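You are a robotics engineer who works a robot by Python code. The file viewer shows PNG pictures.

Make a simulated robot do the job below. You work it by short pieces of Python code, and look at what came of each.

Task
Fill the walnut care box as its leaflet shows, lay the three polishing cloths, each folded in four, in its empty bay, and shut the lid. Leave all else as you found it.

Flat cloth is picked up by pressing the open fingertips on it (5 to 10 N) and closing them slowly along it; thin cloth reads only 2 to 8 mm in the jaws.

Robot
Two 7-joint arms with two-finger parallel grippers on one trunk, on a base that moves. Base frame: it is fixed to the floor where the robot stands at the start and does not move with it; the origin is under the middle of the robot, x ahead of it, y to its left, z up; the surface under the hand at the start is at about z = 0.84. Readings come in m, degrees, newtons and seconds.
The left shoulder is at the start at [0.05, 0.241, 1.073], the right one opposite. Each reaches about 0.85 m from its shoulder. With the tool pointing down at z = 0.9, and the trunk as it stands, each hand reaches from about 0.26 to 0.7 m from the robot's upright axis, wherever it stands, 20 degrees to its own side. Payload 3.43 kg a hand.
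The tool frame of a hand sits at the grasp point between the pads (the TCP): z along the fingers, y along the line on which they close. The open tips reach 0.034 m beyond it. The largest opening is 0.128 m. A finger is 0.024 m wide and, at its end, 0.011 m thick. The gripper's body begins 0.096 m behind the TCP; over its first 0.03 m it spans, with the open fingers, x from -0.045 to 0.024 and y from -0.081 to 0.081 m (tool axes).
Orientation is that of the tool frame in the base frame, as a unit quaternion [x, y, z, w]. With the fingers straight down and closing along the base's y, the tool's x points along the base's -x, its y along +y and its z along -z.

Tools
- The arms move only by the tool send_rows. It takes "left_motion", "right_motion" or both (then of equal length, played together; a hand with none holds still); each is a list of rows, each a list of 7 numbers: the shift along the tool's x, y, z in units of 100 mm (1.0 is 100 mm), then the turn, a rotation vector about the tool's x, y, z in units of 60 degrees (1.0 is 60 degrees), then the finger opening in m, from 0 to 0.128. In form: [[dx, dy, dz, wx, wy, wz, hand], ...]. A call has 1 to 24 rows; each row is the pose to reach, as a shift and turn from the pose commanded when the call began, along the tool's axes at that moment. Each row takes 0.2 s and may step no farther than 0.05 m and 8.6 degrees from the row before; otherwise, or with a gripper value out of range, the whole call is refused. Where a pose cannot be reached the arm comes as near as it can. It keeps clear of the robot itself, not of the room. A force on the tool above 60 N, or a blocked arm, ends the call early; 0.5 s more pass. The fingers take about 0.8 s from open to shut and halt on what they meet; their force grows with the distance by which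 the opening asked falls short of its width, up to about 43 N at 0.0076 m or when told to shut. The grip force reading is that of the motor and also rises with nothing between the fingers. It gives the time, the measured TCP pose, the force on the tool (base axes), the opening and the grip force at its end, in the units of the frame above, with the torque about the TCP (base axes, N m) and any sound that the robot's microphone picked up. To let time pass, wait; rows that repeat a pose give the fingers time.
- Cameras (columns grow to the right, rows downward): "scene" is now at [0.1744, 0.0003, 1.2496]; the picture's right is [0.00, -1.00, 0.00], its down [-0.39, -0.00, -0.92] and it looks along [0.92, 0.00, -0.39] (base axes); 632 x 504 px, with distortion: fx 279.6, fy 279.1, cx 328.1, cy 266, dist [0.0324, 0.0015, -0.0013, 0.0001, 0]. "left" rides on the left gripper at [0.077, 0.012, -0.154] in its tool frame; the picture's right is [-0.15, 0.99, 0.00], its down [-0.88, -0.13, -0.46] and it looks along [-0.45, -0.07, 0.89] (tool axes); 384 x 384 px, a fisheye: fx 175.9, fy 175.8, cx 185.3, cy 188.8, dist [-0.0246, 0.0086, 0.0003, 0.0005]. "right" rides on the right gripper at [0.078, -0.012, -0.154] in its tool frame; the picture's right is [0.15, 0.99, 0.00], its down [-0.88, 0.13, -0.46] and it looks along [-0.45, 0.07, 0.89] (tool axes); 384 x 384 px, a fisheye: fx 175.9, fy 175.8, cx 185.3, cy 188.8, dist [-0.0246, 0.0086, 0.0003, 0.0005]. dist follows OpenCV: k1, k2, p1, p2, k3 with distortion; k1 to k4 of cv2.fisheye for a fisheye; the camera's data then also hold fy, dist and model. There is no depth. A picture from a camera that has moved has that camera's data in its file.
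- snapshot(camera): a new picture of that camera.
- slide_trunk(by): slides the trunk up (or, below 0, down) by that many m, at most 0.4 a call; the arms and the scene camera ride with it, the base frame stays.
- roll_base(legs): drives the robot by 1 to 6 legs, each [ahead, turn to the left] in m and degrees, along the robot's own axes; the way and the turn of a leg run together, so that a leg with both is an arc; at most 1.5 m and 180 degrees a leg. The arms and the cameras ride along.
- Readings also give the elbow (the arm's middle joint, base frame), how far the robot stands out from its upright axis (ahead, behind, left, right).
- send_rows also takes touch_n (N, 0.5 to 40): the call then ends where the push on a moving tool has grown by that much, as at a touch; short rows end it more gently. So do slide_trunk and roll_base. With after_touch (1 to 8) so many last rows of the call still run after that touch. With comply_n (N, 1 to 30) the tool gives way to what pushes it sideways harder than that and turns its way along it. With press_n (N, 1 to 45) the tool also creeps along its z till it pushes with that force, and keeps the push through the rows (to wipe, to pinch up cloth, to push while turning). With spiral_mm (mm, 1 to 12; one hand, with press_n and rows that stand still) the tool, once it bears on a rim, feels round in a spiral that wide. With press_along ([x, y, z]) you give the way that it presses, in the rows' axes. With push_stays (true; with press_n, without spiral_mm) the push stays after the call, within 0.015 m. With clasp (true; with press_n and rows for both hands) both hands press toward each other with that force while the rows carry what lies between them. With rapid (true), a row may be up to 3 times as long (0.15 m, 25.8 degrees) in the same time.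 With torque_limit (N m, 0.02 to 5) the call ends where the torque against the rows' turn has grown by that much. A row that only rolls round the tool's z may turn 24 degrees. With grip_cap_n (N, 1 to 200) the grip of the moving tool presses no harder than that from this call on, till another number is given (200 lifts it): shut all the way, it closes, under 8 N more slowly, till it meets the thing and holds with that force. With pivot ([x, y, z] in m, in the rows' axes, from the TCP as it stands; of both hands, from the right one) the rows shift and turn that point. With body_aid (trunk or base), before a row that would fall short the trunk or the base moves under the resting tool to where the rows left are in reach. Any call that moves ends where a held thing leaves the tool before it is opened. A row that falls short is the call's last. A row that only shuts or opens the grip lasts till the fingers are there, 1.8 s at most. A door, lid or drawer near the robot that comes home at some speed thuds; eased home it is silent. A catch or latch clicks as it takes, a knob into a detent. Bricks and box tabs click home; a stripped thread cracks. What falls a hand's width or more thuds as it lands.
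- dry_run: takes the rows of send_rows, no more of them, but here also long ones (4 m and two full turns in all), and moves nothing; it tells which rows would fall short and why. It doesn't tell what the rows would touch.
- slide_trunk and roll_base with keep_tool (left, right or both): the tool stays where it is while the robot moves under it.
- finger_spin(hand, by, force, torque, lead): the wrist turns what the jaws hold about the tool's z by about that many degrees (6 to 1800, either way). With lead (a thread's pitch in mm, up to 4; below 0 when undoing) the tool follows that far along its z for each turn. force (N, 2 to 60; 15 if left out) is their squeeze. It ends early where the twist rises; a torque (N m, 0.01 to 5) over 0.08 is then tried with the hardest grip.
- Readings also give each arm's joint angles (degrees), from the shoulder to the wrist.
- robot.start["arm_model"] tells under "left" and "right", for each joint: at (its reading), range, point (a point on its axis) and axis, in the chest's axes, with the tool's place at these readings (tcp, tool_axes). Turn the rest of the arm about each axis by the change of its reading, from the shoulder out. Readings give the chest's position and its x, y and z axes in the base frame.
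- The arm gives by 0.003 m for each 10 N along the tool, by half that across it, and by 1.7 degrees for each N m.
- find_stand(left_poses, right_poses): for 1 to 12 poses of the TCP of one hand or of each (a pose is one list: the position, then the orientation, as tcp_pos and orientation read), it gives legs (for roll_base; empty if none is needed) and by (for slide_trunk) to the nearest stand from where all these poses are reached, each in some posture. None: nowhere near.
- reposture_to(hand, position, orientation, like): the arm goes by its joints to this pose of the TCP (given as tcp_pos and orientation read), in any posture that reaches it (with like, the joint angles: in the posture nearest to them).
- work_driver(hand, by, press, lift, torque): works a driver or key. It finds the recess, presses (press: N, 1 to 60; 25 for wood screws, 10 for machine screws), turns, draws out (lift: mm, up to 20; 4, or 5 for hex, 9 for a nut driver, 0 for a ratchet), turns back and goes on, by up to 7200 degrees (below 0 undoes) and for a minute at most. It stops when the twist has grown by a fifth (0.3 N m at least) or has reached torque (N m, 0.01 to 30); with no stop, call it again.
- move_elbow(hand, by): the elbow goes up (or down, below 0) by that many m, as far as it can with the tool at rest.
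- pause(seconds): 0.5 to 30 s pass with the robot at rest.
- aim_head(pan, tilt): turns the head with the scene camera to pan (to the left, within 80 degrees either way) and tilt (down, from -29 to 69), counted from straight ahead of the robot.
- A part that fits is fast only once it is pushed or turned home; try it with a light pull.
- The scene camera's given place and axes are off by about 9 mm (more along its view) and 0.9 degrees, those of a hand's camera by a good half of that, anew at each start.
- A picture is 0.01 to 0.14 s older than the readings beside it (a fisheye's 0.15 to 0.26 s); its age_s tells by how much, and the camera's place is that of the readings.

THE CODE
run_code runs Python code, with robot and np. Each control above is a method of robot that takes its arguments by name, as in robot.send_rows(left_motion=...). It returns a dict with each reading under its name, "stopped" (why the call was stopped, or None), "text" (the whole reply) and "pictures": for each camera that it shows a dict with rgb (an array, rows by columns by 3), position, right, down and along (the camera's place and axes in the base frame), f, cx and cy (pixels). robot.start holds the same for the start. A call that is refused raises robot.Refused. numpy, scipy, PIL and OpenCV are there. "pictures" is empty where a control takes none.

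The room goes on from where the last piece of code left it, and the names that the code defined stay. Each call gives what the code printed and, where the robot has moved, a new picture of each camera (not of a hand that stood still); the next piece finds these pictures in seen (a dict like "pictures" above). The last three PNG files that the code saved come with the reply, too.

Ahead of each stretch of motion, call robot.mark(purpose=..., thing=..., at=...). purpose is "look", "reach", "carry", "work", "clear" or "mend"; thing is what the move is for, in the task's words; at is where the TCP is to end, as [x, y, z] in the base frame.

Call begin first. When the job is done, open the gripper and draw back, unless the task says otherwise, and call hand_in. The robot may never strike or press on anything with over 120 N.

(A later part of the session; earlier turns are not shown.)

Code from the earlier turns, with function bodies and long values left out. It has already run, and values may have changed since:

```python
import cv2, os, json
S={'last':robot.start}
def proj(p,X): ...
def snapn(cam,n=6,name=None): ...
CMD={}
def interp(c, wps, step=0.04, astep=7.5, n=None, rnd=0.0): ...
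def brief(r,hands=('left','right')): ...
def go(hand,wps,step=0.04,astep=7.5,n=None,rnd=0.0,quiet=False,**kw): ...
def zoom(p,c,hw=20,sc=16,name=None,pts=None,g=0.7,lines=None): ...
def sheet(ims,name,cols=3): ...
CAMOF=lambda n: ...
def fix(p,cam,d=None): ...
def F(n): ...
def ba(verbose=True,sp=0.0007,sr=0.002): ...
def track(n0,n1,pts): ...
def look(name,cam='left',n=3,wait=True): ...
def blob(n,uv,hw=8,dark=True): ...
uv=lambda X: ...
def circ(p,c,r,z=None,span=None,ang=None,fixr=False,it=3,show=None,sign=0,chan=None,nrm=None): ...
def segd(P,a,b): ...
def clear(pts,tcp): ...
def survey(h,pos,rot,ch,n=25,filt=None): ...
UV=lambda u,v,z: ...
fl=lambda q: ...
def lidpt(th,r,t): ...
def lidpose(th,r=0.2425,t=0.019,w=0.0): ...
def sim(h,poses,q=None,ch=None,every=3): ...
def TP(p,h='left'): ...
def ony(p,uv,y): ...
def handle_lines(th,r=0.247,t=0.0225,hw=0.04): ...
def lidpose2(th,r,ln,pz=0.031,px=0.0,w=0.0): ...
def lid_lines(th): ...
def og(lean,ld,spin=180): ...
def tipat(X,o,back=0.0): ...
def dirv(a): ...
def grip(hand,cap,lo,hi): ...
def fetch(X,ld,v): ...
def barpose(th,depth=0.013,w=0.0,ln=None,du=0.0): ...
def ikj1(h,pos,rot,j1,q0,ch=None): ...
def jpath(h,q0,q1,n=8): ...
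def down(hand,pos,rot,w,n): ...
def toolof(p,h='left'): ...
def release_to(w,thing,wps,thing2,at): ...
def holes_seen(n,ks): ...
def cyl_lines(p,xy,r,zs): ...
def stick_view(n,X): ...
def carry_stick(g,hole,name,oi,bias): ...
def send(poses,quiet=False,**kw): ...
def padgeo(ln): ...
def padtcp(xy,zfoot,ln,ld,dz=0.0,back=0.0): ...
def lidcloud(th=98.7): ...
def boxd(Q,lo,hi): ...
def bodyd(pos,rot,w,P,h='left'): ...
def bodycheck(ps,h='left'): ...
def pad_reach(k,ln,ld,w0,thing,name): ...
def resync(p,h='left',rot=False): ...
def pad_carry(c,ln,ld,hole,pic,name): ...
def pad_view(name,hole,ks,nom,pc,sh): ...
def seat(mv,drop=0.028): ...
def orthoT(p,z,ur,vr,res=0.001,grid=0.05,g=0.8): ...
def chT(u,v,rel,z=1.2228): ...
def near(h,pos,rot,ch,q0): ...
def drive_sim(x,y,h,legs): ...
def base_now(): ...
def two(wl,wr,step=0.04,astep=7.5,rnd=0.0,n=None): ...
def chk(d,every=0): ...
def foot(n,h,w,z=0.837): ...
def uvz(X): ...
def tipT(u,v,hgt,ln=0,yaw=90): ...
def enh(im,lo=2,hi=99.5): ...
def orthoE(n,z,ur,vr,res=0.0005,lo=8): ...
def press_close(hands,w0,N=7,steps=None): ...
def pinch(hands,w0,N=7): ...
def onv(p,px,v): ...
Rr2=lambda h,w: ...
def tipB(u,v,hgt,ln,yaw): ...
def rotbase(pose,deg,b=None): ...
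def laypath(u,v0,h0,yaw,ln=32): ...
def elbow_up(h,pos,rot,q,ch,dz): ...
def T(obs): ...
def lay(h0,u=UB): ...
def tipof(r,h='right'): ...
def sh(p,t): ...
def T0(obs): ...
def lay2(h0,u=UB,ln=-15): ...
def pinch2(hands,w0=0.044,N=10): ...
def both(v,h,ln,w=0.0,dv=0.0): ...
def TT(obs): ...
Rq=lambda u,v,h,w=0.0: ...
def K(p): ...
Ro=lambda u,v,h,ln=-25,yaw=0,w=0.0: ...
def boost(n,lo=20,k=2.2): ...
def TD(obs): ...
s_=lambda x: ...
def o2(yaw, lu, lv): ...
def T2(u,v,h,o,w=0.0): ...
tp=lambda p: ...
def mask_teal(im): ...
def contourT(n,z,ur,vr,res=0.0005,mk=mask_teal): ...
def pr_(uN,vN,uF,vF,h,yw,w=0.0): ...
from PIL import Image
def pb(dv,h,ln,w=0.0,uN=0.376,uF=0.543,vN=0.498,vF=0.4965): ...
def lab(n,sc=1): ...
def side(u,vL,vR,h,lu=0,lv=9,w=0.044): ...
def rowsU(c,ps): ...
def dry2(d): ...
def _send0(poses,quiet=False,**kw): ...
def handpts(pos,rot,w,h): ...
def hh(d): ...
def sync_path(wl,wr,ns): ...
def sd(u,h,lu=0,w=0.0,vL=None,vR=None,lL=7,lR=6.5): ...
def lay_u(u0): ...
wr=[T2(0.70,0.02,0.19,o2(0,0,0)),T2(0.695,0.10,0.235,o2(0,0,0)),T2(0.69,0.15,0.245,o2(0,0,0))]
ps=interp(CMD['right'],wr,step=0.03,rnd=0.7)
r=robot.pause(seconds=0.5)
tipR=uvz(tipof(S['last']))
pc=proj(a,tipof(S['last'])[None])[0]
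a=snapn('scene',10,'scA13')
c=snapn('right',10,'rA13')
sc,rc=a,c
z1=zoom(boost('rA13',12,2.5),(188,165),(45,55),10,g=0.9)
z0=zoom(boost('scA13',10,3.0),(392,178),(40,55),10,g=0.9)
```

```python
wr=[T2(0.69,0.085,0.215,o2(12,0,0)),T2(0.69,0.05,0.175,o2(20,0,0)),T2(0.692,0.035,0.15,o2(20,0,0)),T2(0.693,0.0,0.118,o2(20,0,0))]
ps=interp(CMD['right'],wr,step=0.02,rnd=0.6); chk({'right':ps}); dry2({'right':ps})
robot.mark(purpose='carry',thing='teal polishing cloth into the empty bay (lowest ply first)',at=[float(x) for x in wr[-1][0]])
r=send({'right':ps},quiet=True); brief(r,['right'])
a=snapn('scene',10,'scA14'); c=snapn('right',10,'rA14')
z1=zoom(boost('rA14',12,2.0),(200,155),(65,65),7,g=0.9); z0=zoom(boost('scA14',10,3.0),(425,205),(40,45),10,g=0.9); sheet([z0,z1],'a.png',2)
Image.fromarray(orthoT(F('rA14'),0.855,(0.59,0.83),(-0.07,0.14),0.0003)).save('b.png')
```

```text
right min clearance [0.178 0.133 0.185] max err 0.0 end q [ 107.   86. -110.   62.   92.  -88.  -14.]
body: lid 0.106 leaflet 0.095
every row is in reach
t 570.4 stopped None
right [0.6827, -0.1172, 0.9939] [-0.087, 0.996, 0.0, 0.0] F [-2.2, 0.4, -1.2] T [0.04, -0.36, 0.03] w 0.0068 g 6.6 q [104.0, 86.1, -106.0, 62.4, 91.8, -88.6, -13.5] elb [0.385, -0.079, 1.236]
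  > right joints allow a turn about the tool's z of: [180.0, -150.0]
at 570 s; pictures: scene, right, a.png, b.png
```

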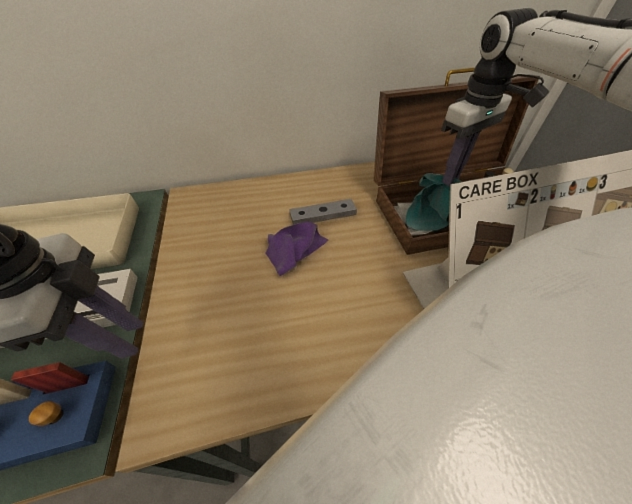

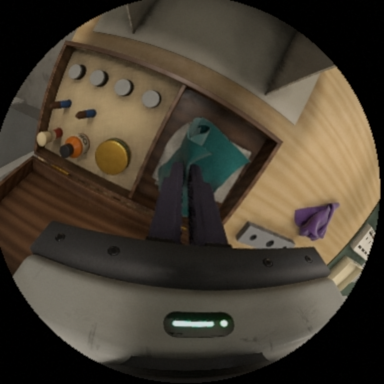

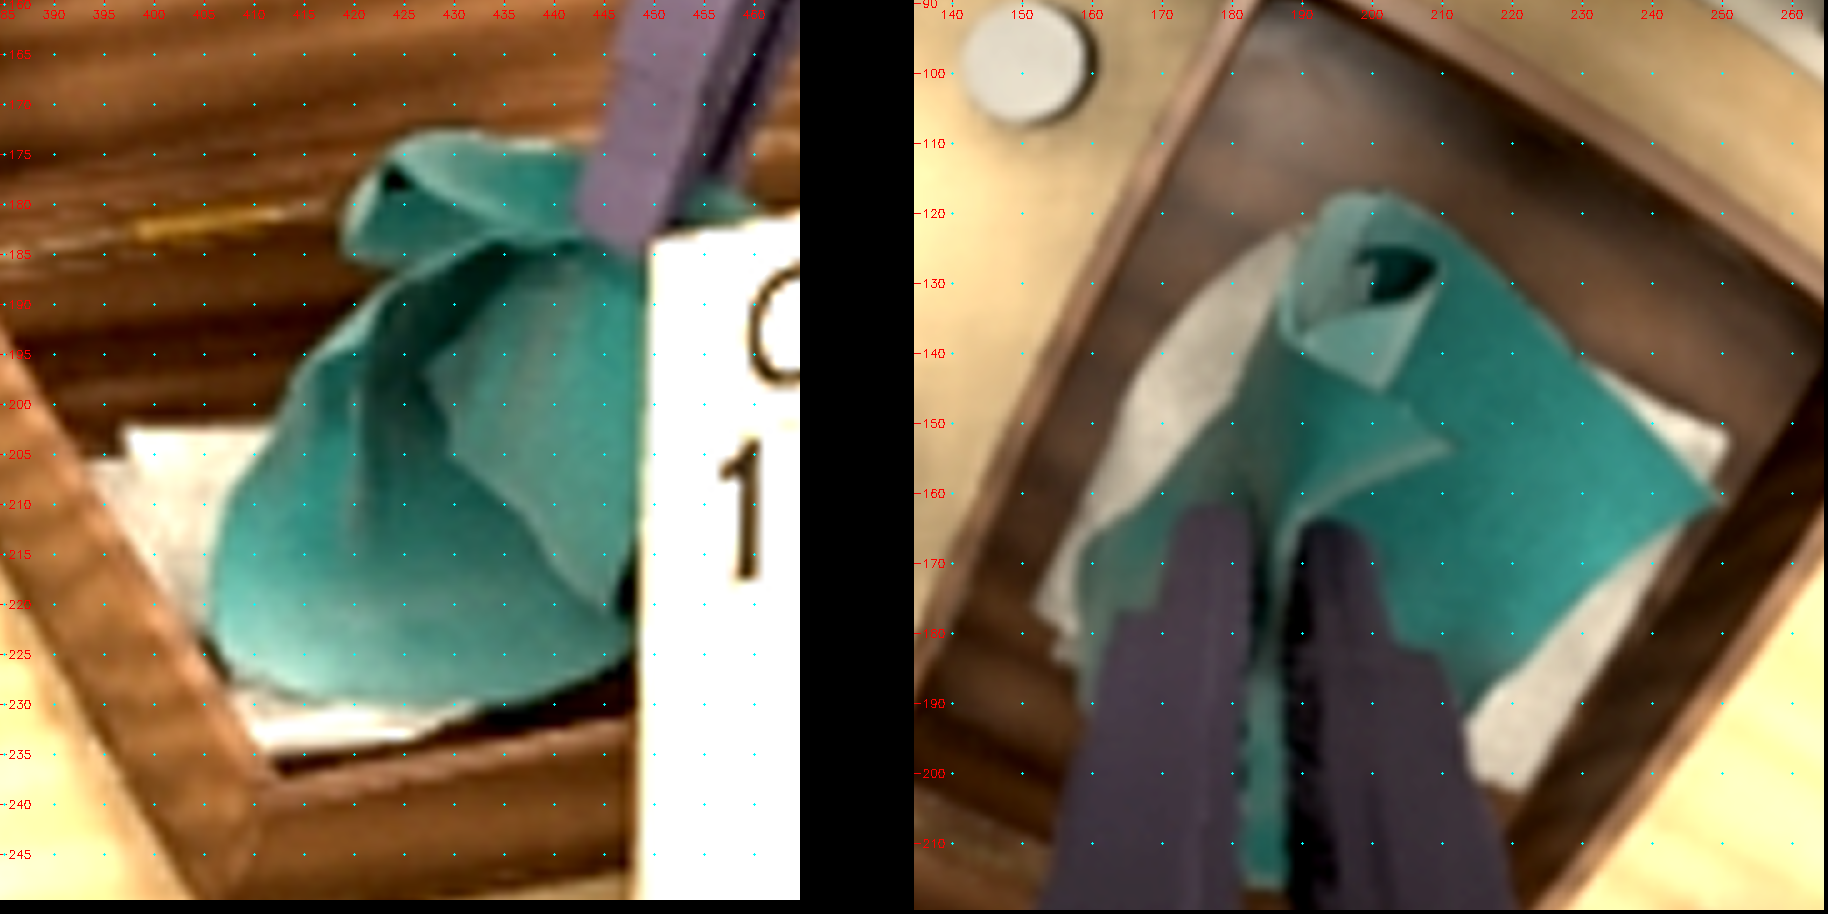

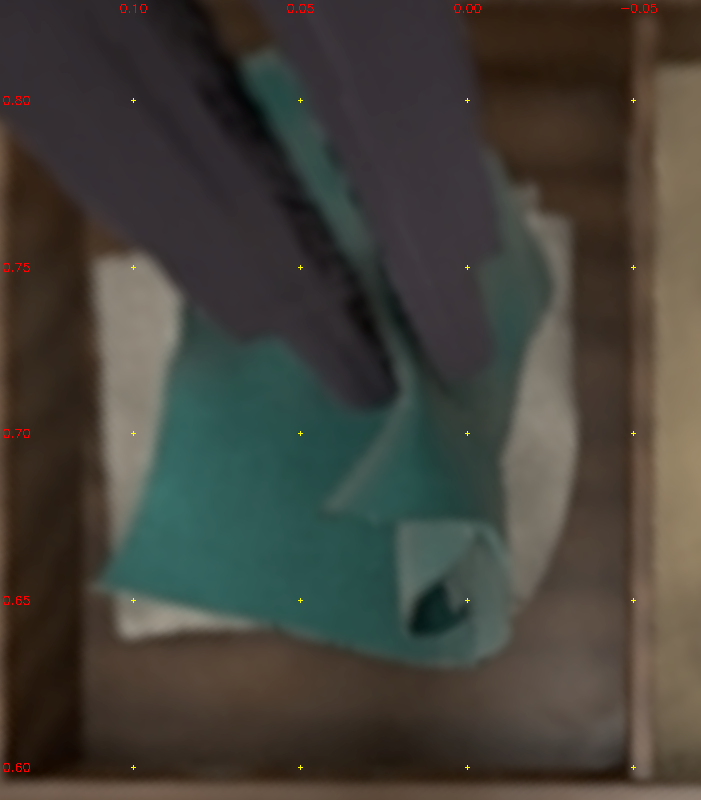

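```python
wr=[T2(0.698,-0.008,0.108,o2(14,0,0)),T2(0.699,0.015,0.095,o2(7,0,0)),T2(0.70,0.04,0.07,o2(0,0,0)),T2(0.70,0.056,0.043,o2(-4,0,0))]
ps=interp(CMD['right'],wr,step=0.015,astep=5,rnd=0.5); chk({'right':ps}); dry2({'right':ps})
robot.mark(purpose='carry',thing='teal polishing cloth into the empty bay (lay it over)',at=[float(x) for x in wr[-1][0]])
r=send({'right':ps},quiet=True); brief(r,['right'])
a=snapn('scene',10,'scA15'); c=snapn('right',10,'rA15')
z1=zoom(boost('rA15',12,2.0),(175,165),(75,65),7,g=0.9); z0=zoom(boost('scA15',10,3.0),(420,210),(40,45),10,g=0.9); sheet([z0,z1],'a.png',2)
Image.fromarray(orthoT(F('rA15'),0.862,(0.59,0.83),(-0.07,0.14),0.0003)).save('b.png')
```

```text
right min clearance [0.159 0.1   0.189] max err 0.0 end q [  95.   81. -112.   66.   98.  -75.   18.]
body: lid 0.101 leaflet 0.082
every row is in reach
t 572.5 stopped None
right [0.699, -0.0631, 0.918] [0.12, 0.993, 0.0, 0.001] F [-2.6, 0.8, -1.3] T [-0.1, -0.46, 0.12] w 0.0068 g 5.9 q [98.5, 80.8, -116.5, 66.3, 98.7, -74.0, 18.1] elb [0.409, -0.065, 1.233]
  > right joints allow a turn about the tool's z of: [150.0, -190.0]
at 573 s; pictures: scene, right, b.png
```

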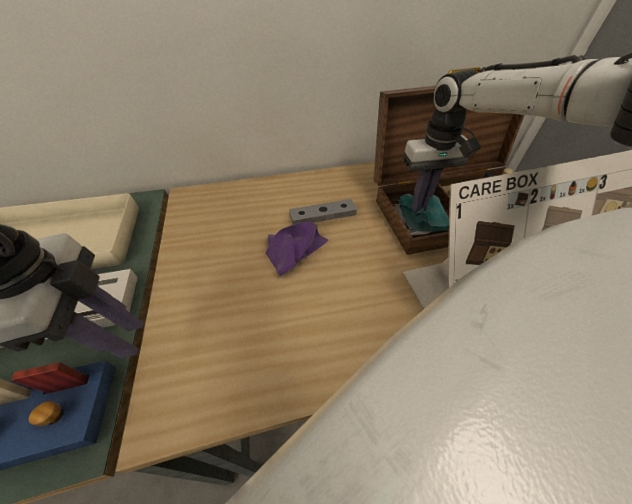

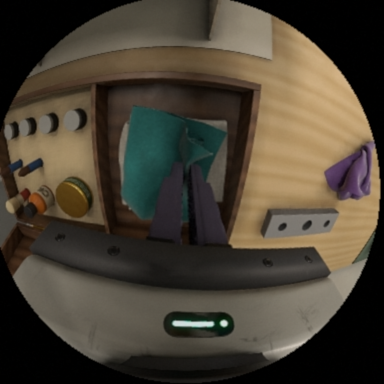

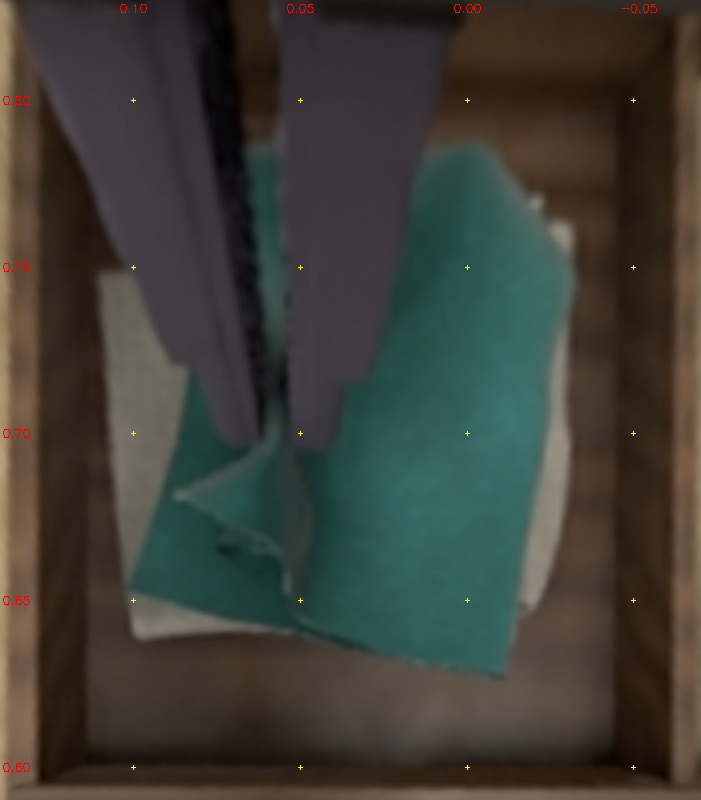

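```python
z1=zoom(boost('rA15',12,2.2),(190,150),(45,45),9,g=0.9); z0=zoom(boost('scA15',10,3.2),(422,212),(32,28),14,g=0.9); sheet([z0,z1],'a.png',2)
```

```text
at 573 s; pictures: a.png
```

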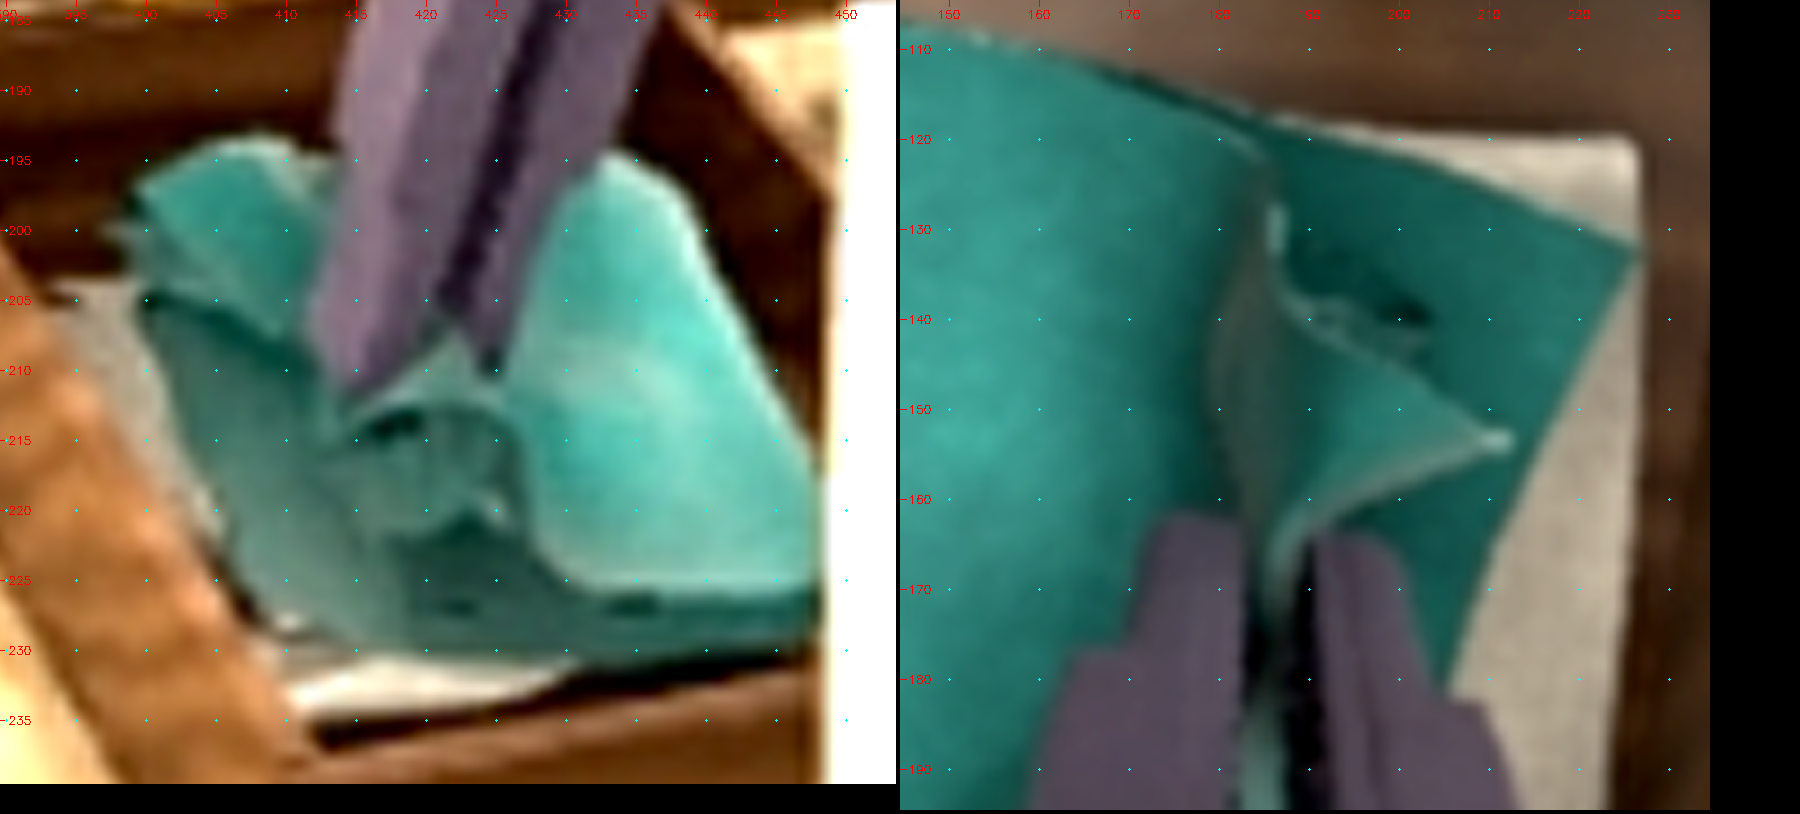

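```python
oq=o2(-4,0,0)
ps=[T2(0.70,0.059,0.043,oq,0.02),T2(0.70,0.064,0.046,oq,0.04),T2(0.70,0.066,0.056,oq,0.046),T2(0.70,0.066,0.08,oq,0.046),T2(0.70,0.068,0.11,oq,0.046),T2(0.705,0.075,0.135,oq,0.046)]
chk({'right':ps})
robot.mark(purpose='clear',thing='teal polishing cloth (let go in the bay)',at=[float(x) for x in ps[-1][0]])
r=send({'right':ps},quiet=True); r=robot.pause(seconds=0.5); S['last']=r; brief(r,['right'])
a=snapn('scene',10,'scA16'); c=snapn('right',10,'rA16')
z1=zoom(boost('rA16',12,2.2),(170,140),(55,55),8,g=0.9); z0=zoom(boost('scA16',10,3.2),(422,212),(32,28),14,g=0.9); sheet([z0,z1],'a.png',2)
Image.fromarray(orthoT(F('rA16'),0.862,(0.59,0.83),(-0.07,0.14),0.0004)).save('b.png')
```

```text
right min clearance [0.161 0.102 0.195] max err 0.0001 end q [ 109.   81. -111.   69.   94.  -89.   21.]
body: lid 0.097 leaflet 0.083
t 574.7 stopped None
right [0.7078, -0.0448, 1.0108] [0.12, 0.993, 0.0, 0.001] F [-1.9, 1.0, -1.2] T [-0.1, -0.35, -0.08] w 0.046 g 0.1 q [107.1, 80.8, -108.1, 68.7, 92.9, -89.8, 21.6] elb [0.408, -0.065, 1.246]
at 575 s; pictures: scene, right, a.png, b.png
```

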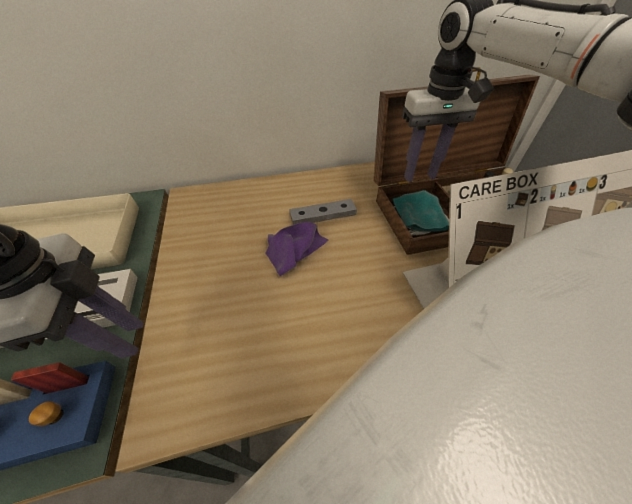

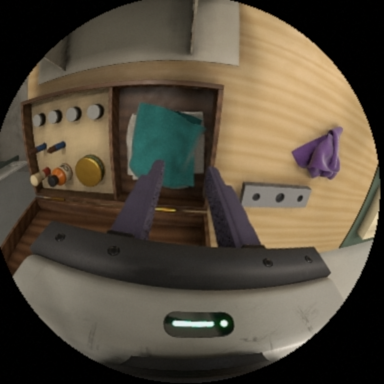

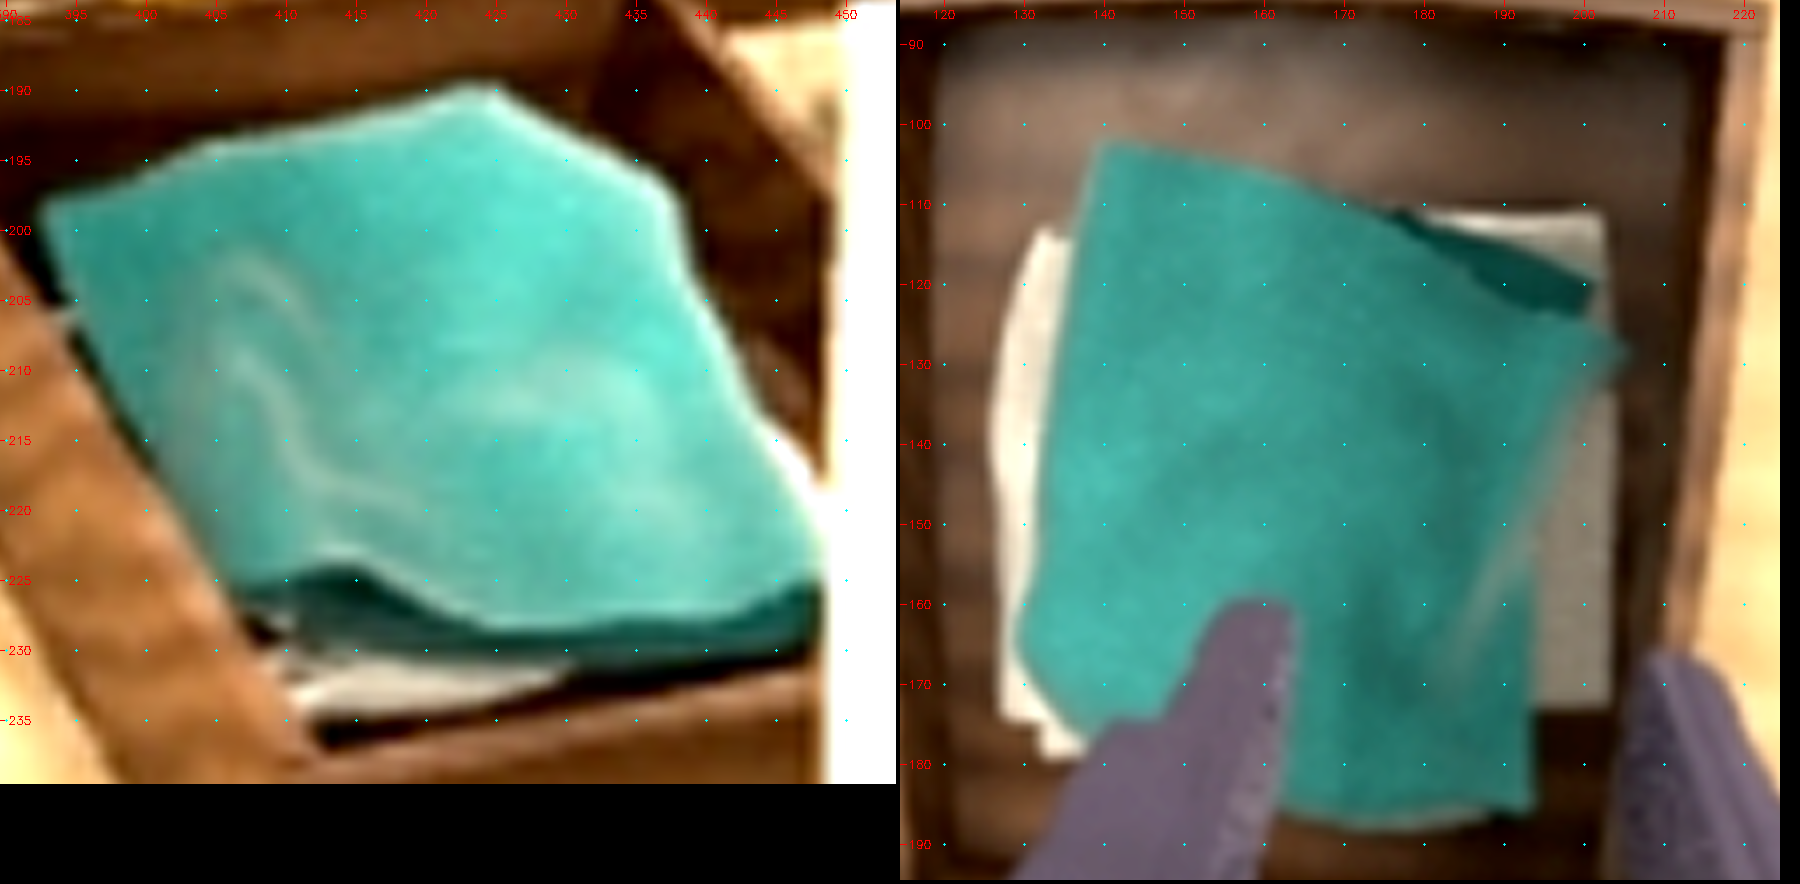

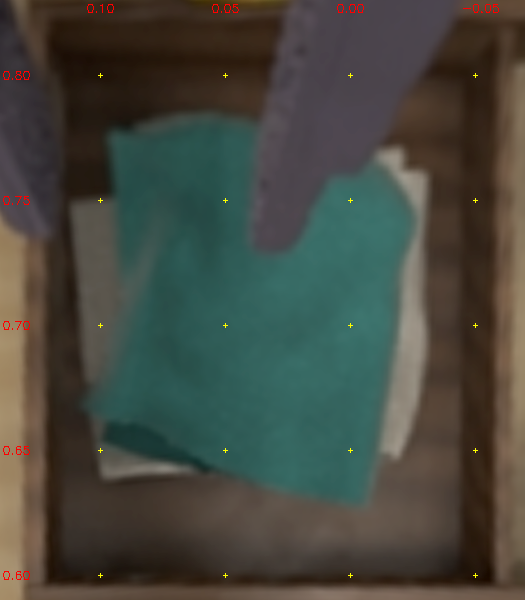

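```python
PC=UV(0.69,0.385,0.855)
ims=[]
for n in ['scA16','rA13','rA16','rA2','rA7','rA9','r_t4','r_t10','r_t11','sc_w18','sc_t4','rA5']:
    p=F(n); c=proj(p,PC[None])[0]; dist=np.linalg.norm(np.array(p['position'])-PC); hw=int(p['f']*0.12/dist)
    z=zoom(boost(n,8,2.6),c,hw,max(3,int(230/hw)),g=0.85); z=cv2.resize(z,(460,460)); cv2.putText(z,n,(330,450),0,0.7,(255,255,0),2); ims.append(z)
sheet(ims,'a.png',4)
```

```text
at 575 s; pictures: a.png
```

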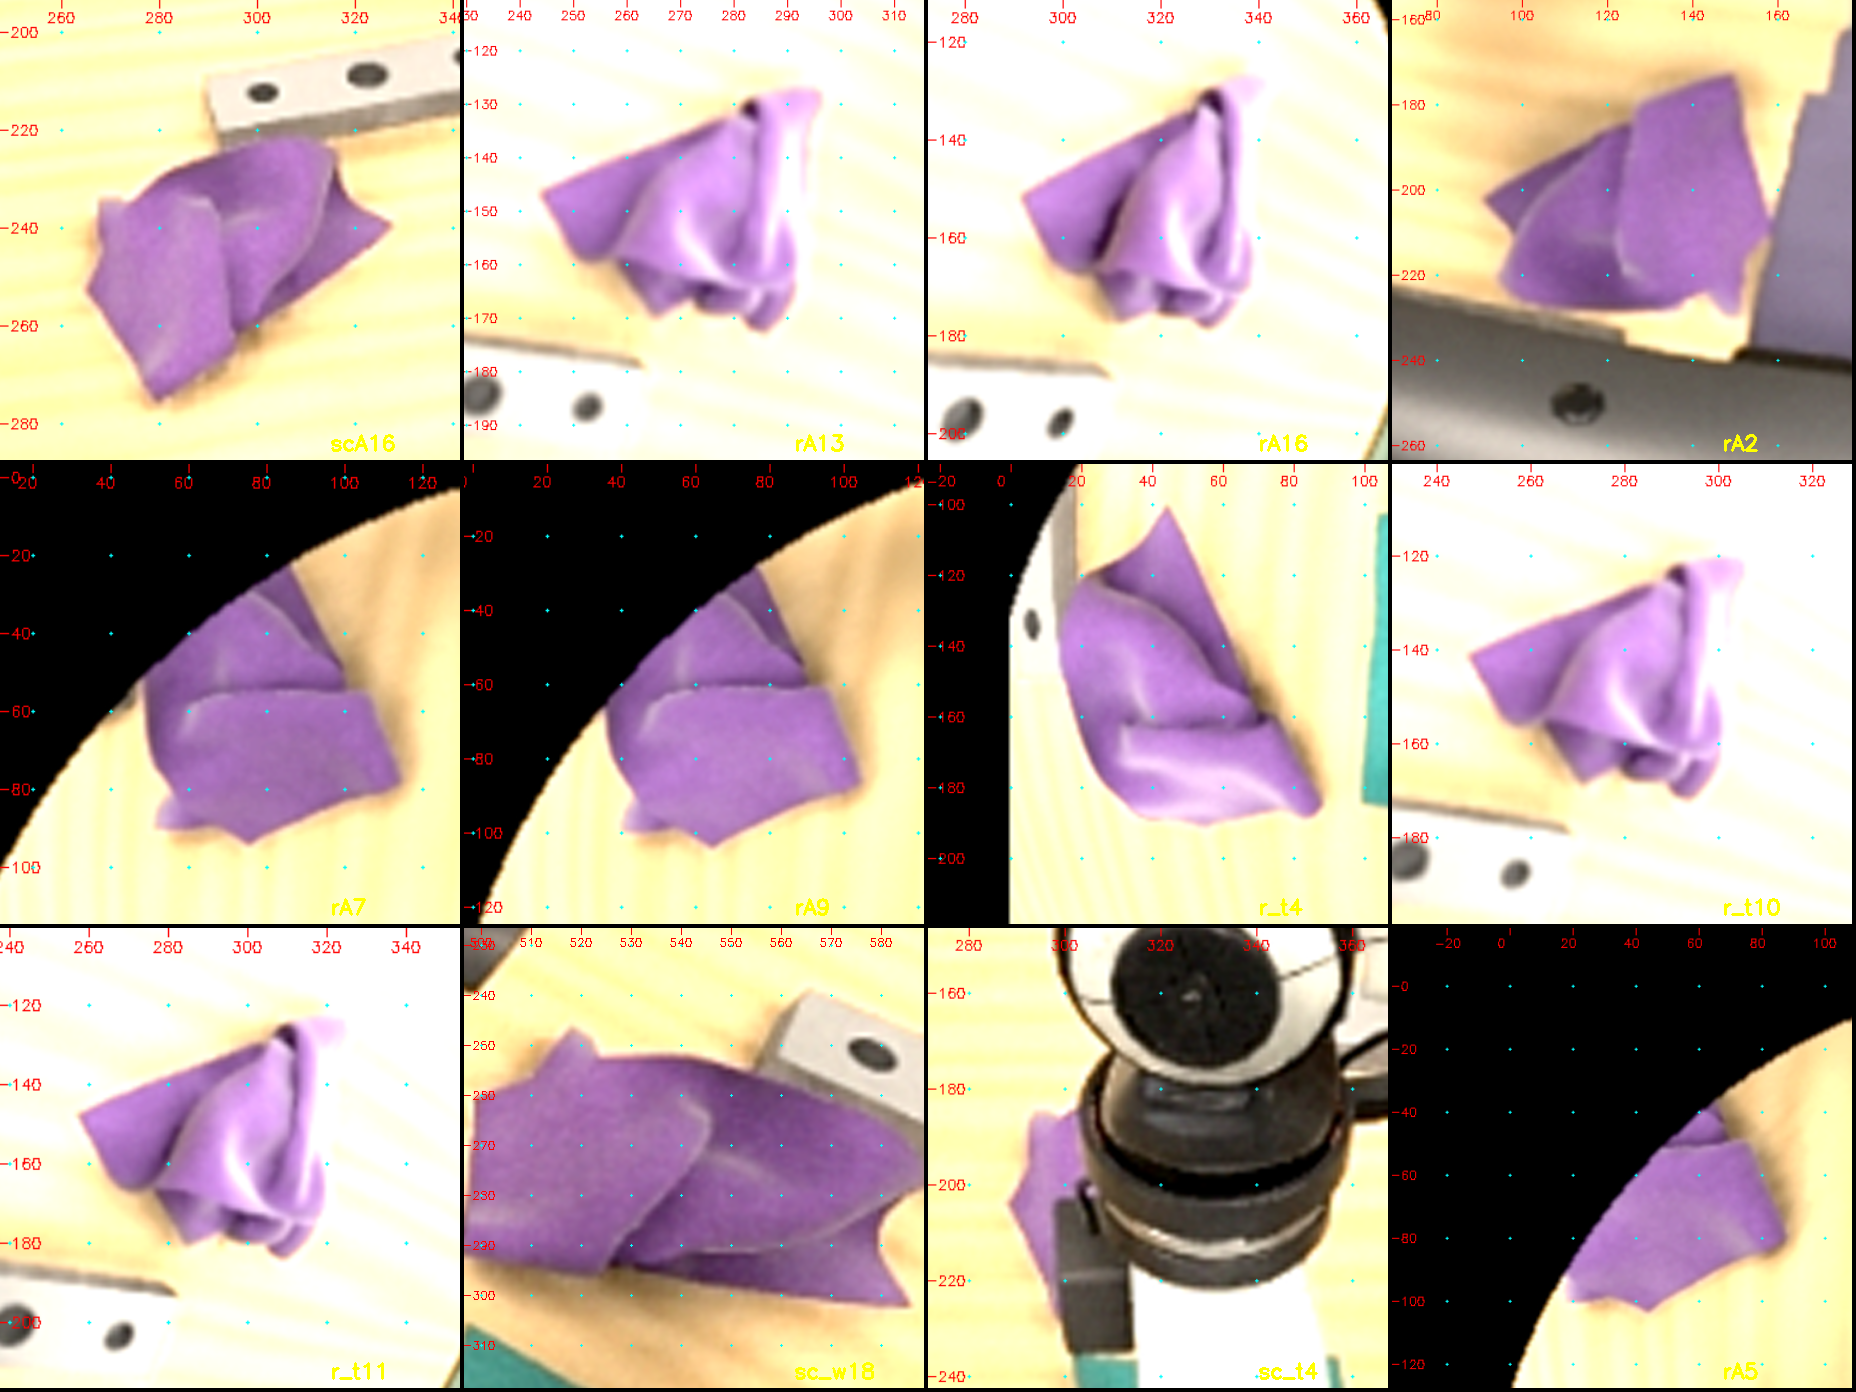

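```python
TT([(F('scA16'),(327.5,239.5)),(F('rA13'),(243.5,146.3)),(F('rA16'),(291.3,151.2)),(F('rA2'),(90.8,202)),(F('r_t4'),(44,100.5))])
sheet([orthoE(n,0.842,(0.60,0.80),(0.26,0.48),0.0004,lo=3) for n in ['scA16','rA13','r_t4']],'a.png',3)
```

```text
[0.689 0.3   0.844] [0.0048, 0.0003, 0.0003, 0.0019, 0.003]
at 575 s; pictures: a.png
```

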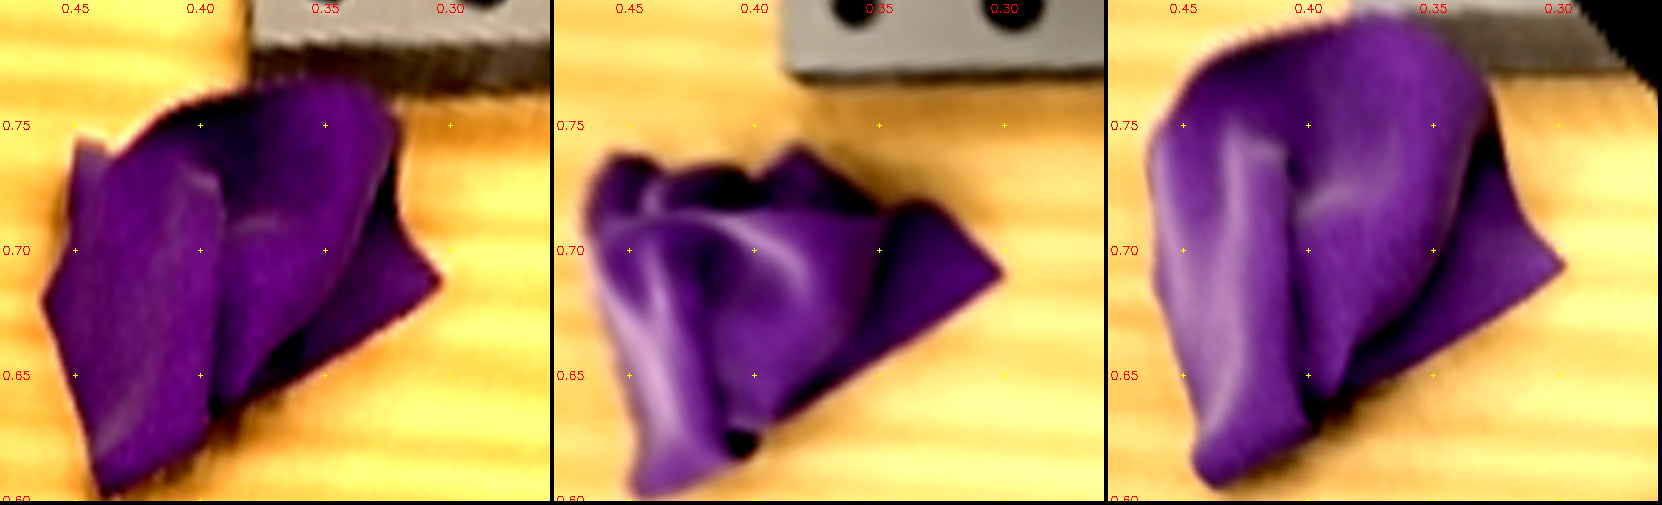

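```python
oy=o2(33,0,0)
wr=[T2(0.695,0.17,0.135,o2(10,0,0),0.046),T2(0.681,0.30,0.08,o2(31,0,0),0.046),T2(0.679,0.322,0.03,oy,0.046)]
ps=interp(CMD['right'],wr,step=0.04,rnd=0.7); chk({'right':ps})
robot.mark(purpose='reach',thing='purple polishing cloth (its free corner)',at=[float(x) for x in wr[-1][0]])
r=send({'right':ps},quiet=True); brief(r,['right'])
a=snapn('scene',8,'scP1'); c=snapn('right',8,'rP1')
im=orthoE('rP1',0.842,(0.62,0.76),(0.26,0.42),0.0002,lo=3)
for s in (-1,1):
    Q=[uvz(CMD['right'][0]+CMD['right'][1].apply([x,s*y,0.034])) for x,y in [(-0.012,0.023),(0.012,0.023),(0.012,0.034),(-0.012,0.034)]]
    cv2.polylines(im,[np.array([[(0.42-q[1])/0.0002,(0.76-q[0])/0.0002] for q in Q],np.int32)],True,(0,255,0),1)
Image.fromarray(im).save('a.png')
```

```text
right min clearance [0.132 0.113 0.194] max err 0.0 end q [  93.   57. -111.   80.   95.  -72.   19.]
body: lid 0.102 leaflet 0.098
t 576.8 stopped None
right [0.7237, 0.2034, 0.9049] [-0.201, 0.98, -0.002, -0.001] F [-1.9, 0.5, -1.2] T [-0.07, -0.33, 0.02] w 0.046 g 0.0 q [94.1, 56.3, -113.4, 79.9, 95.9, -71.0, 19.2] elb [0.501, 0.028, 1.238]
  > right joints allow a turn about the tool's z of: [150.0, -190.0]
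at 577 s; pictures: scene, right, a.png
```

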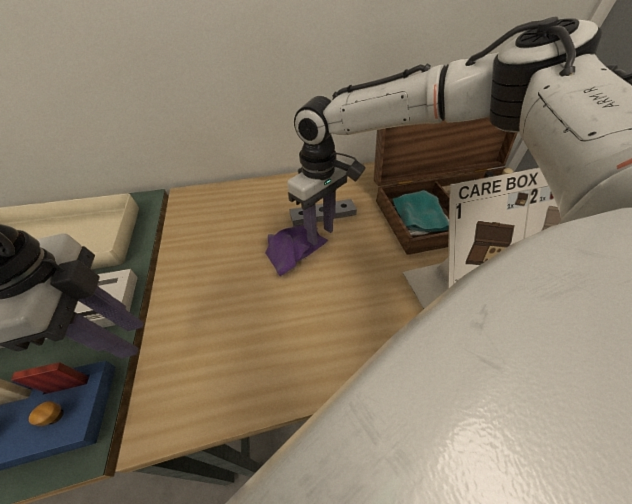

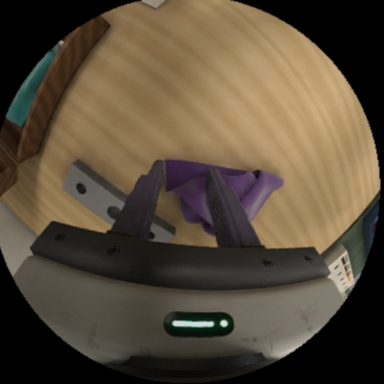

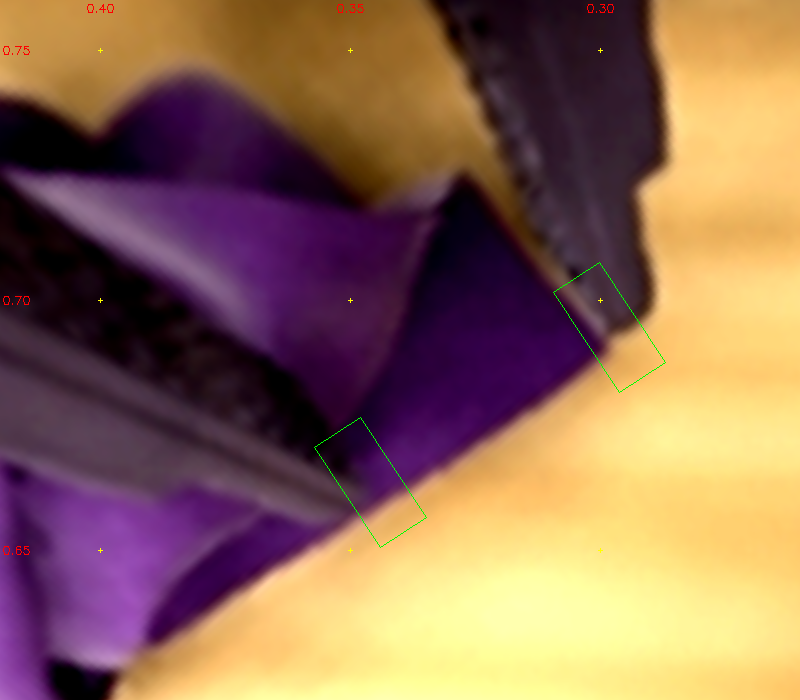

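```python
P=T2(0.6775,0.321,0.006,oy,0.046)
robot.mark(purpose='reach',thing='purple polishing cloth (pinch its corner)',at=[float(x) for x in P[0]])
r=go('right',[P],n=2,quiet=True)
r=pinch2(['right'],w0=0.046,N=10)
c=snapn('right',8,'rP2'); a=snapn('scene',8,'scP2')
z1=zoom(boost('rP2',10,2.4),(200,175),(65,50),7,g=0.9); z0=zoom(boost('scP2',10,3.0),(303,243),(42,35),10,g=0.9); sheet([z0,z1],'a.png',2)
```

```text
pinched [('right', 0.8762, 9.6, 0.0019, 43.4)] 581.3
at 581 s; pictures: scene, right, a.png
```

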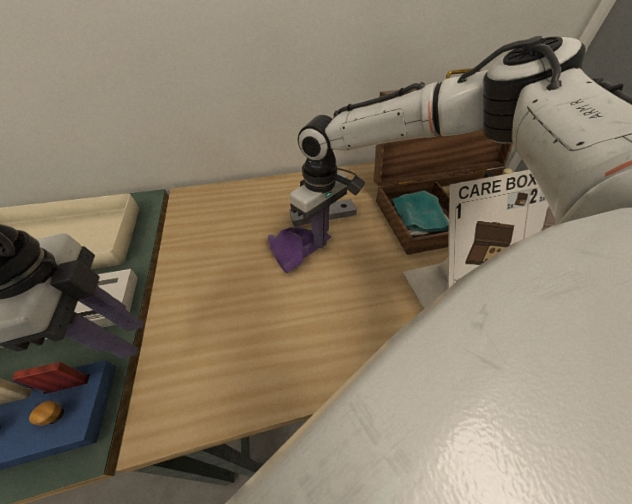

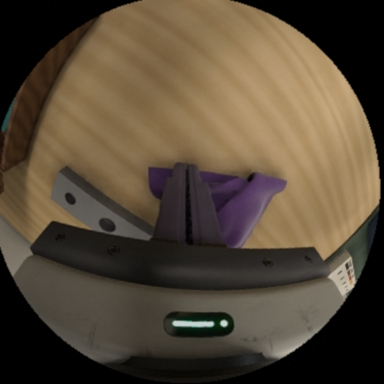

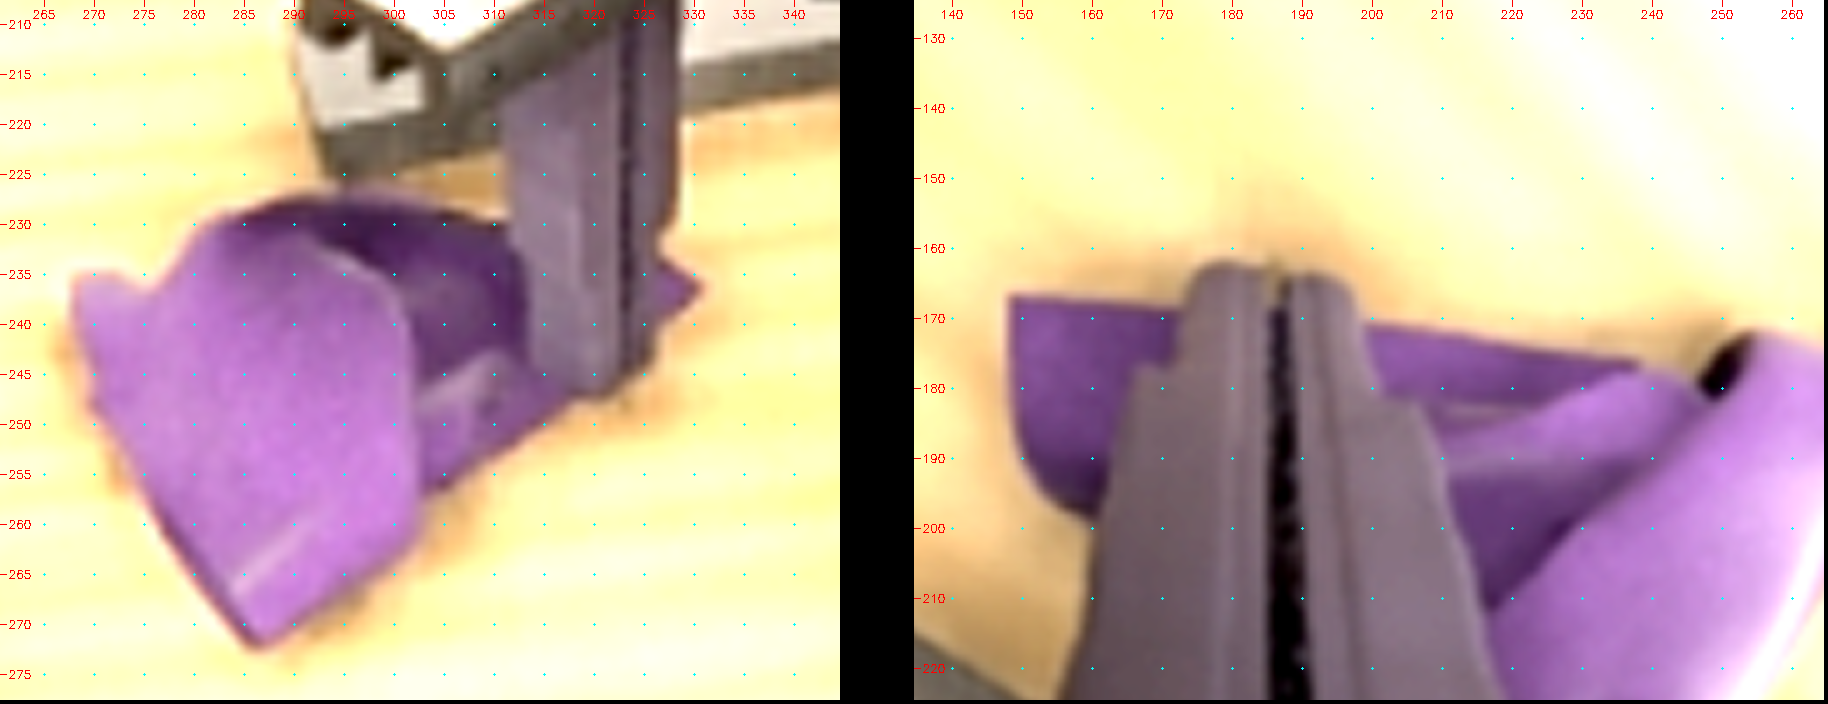

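```python
P=T2(0.6775,0.321,0.028,oy,0.0)
robot.mark(purpose='work',thing='purple polishing cloth (lift its corner)',at=[float(x) for x in P[0]])
r=go('right',[P],n=2,quiet=True); print(r['right_width'],r['right_finger_force'])
c=snapn('right',8,'rP3'); a=snapn('scene',8,'scP3')
z1=zoom(boost('rP3',10,2.4),(200,175),(65,50),7,g=0.9); z0=zoom(boost('scP3',10,3.0),(303,243),(42,35),10,g=0.9); sheet([z0,z1],'a.png',2)
```

```text
0.0019 42.9
at 582 s; pictures: scene, right, a.png
```

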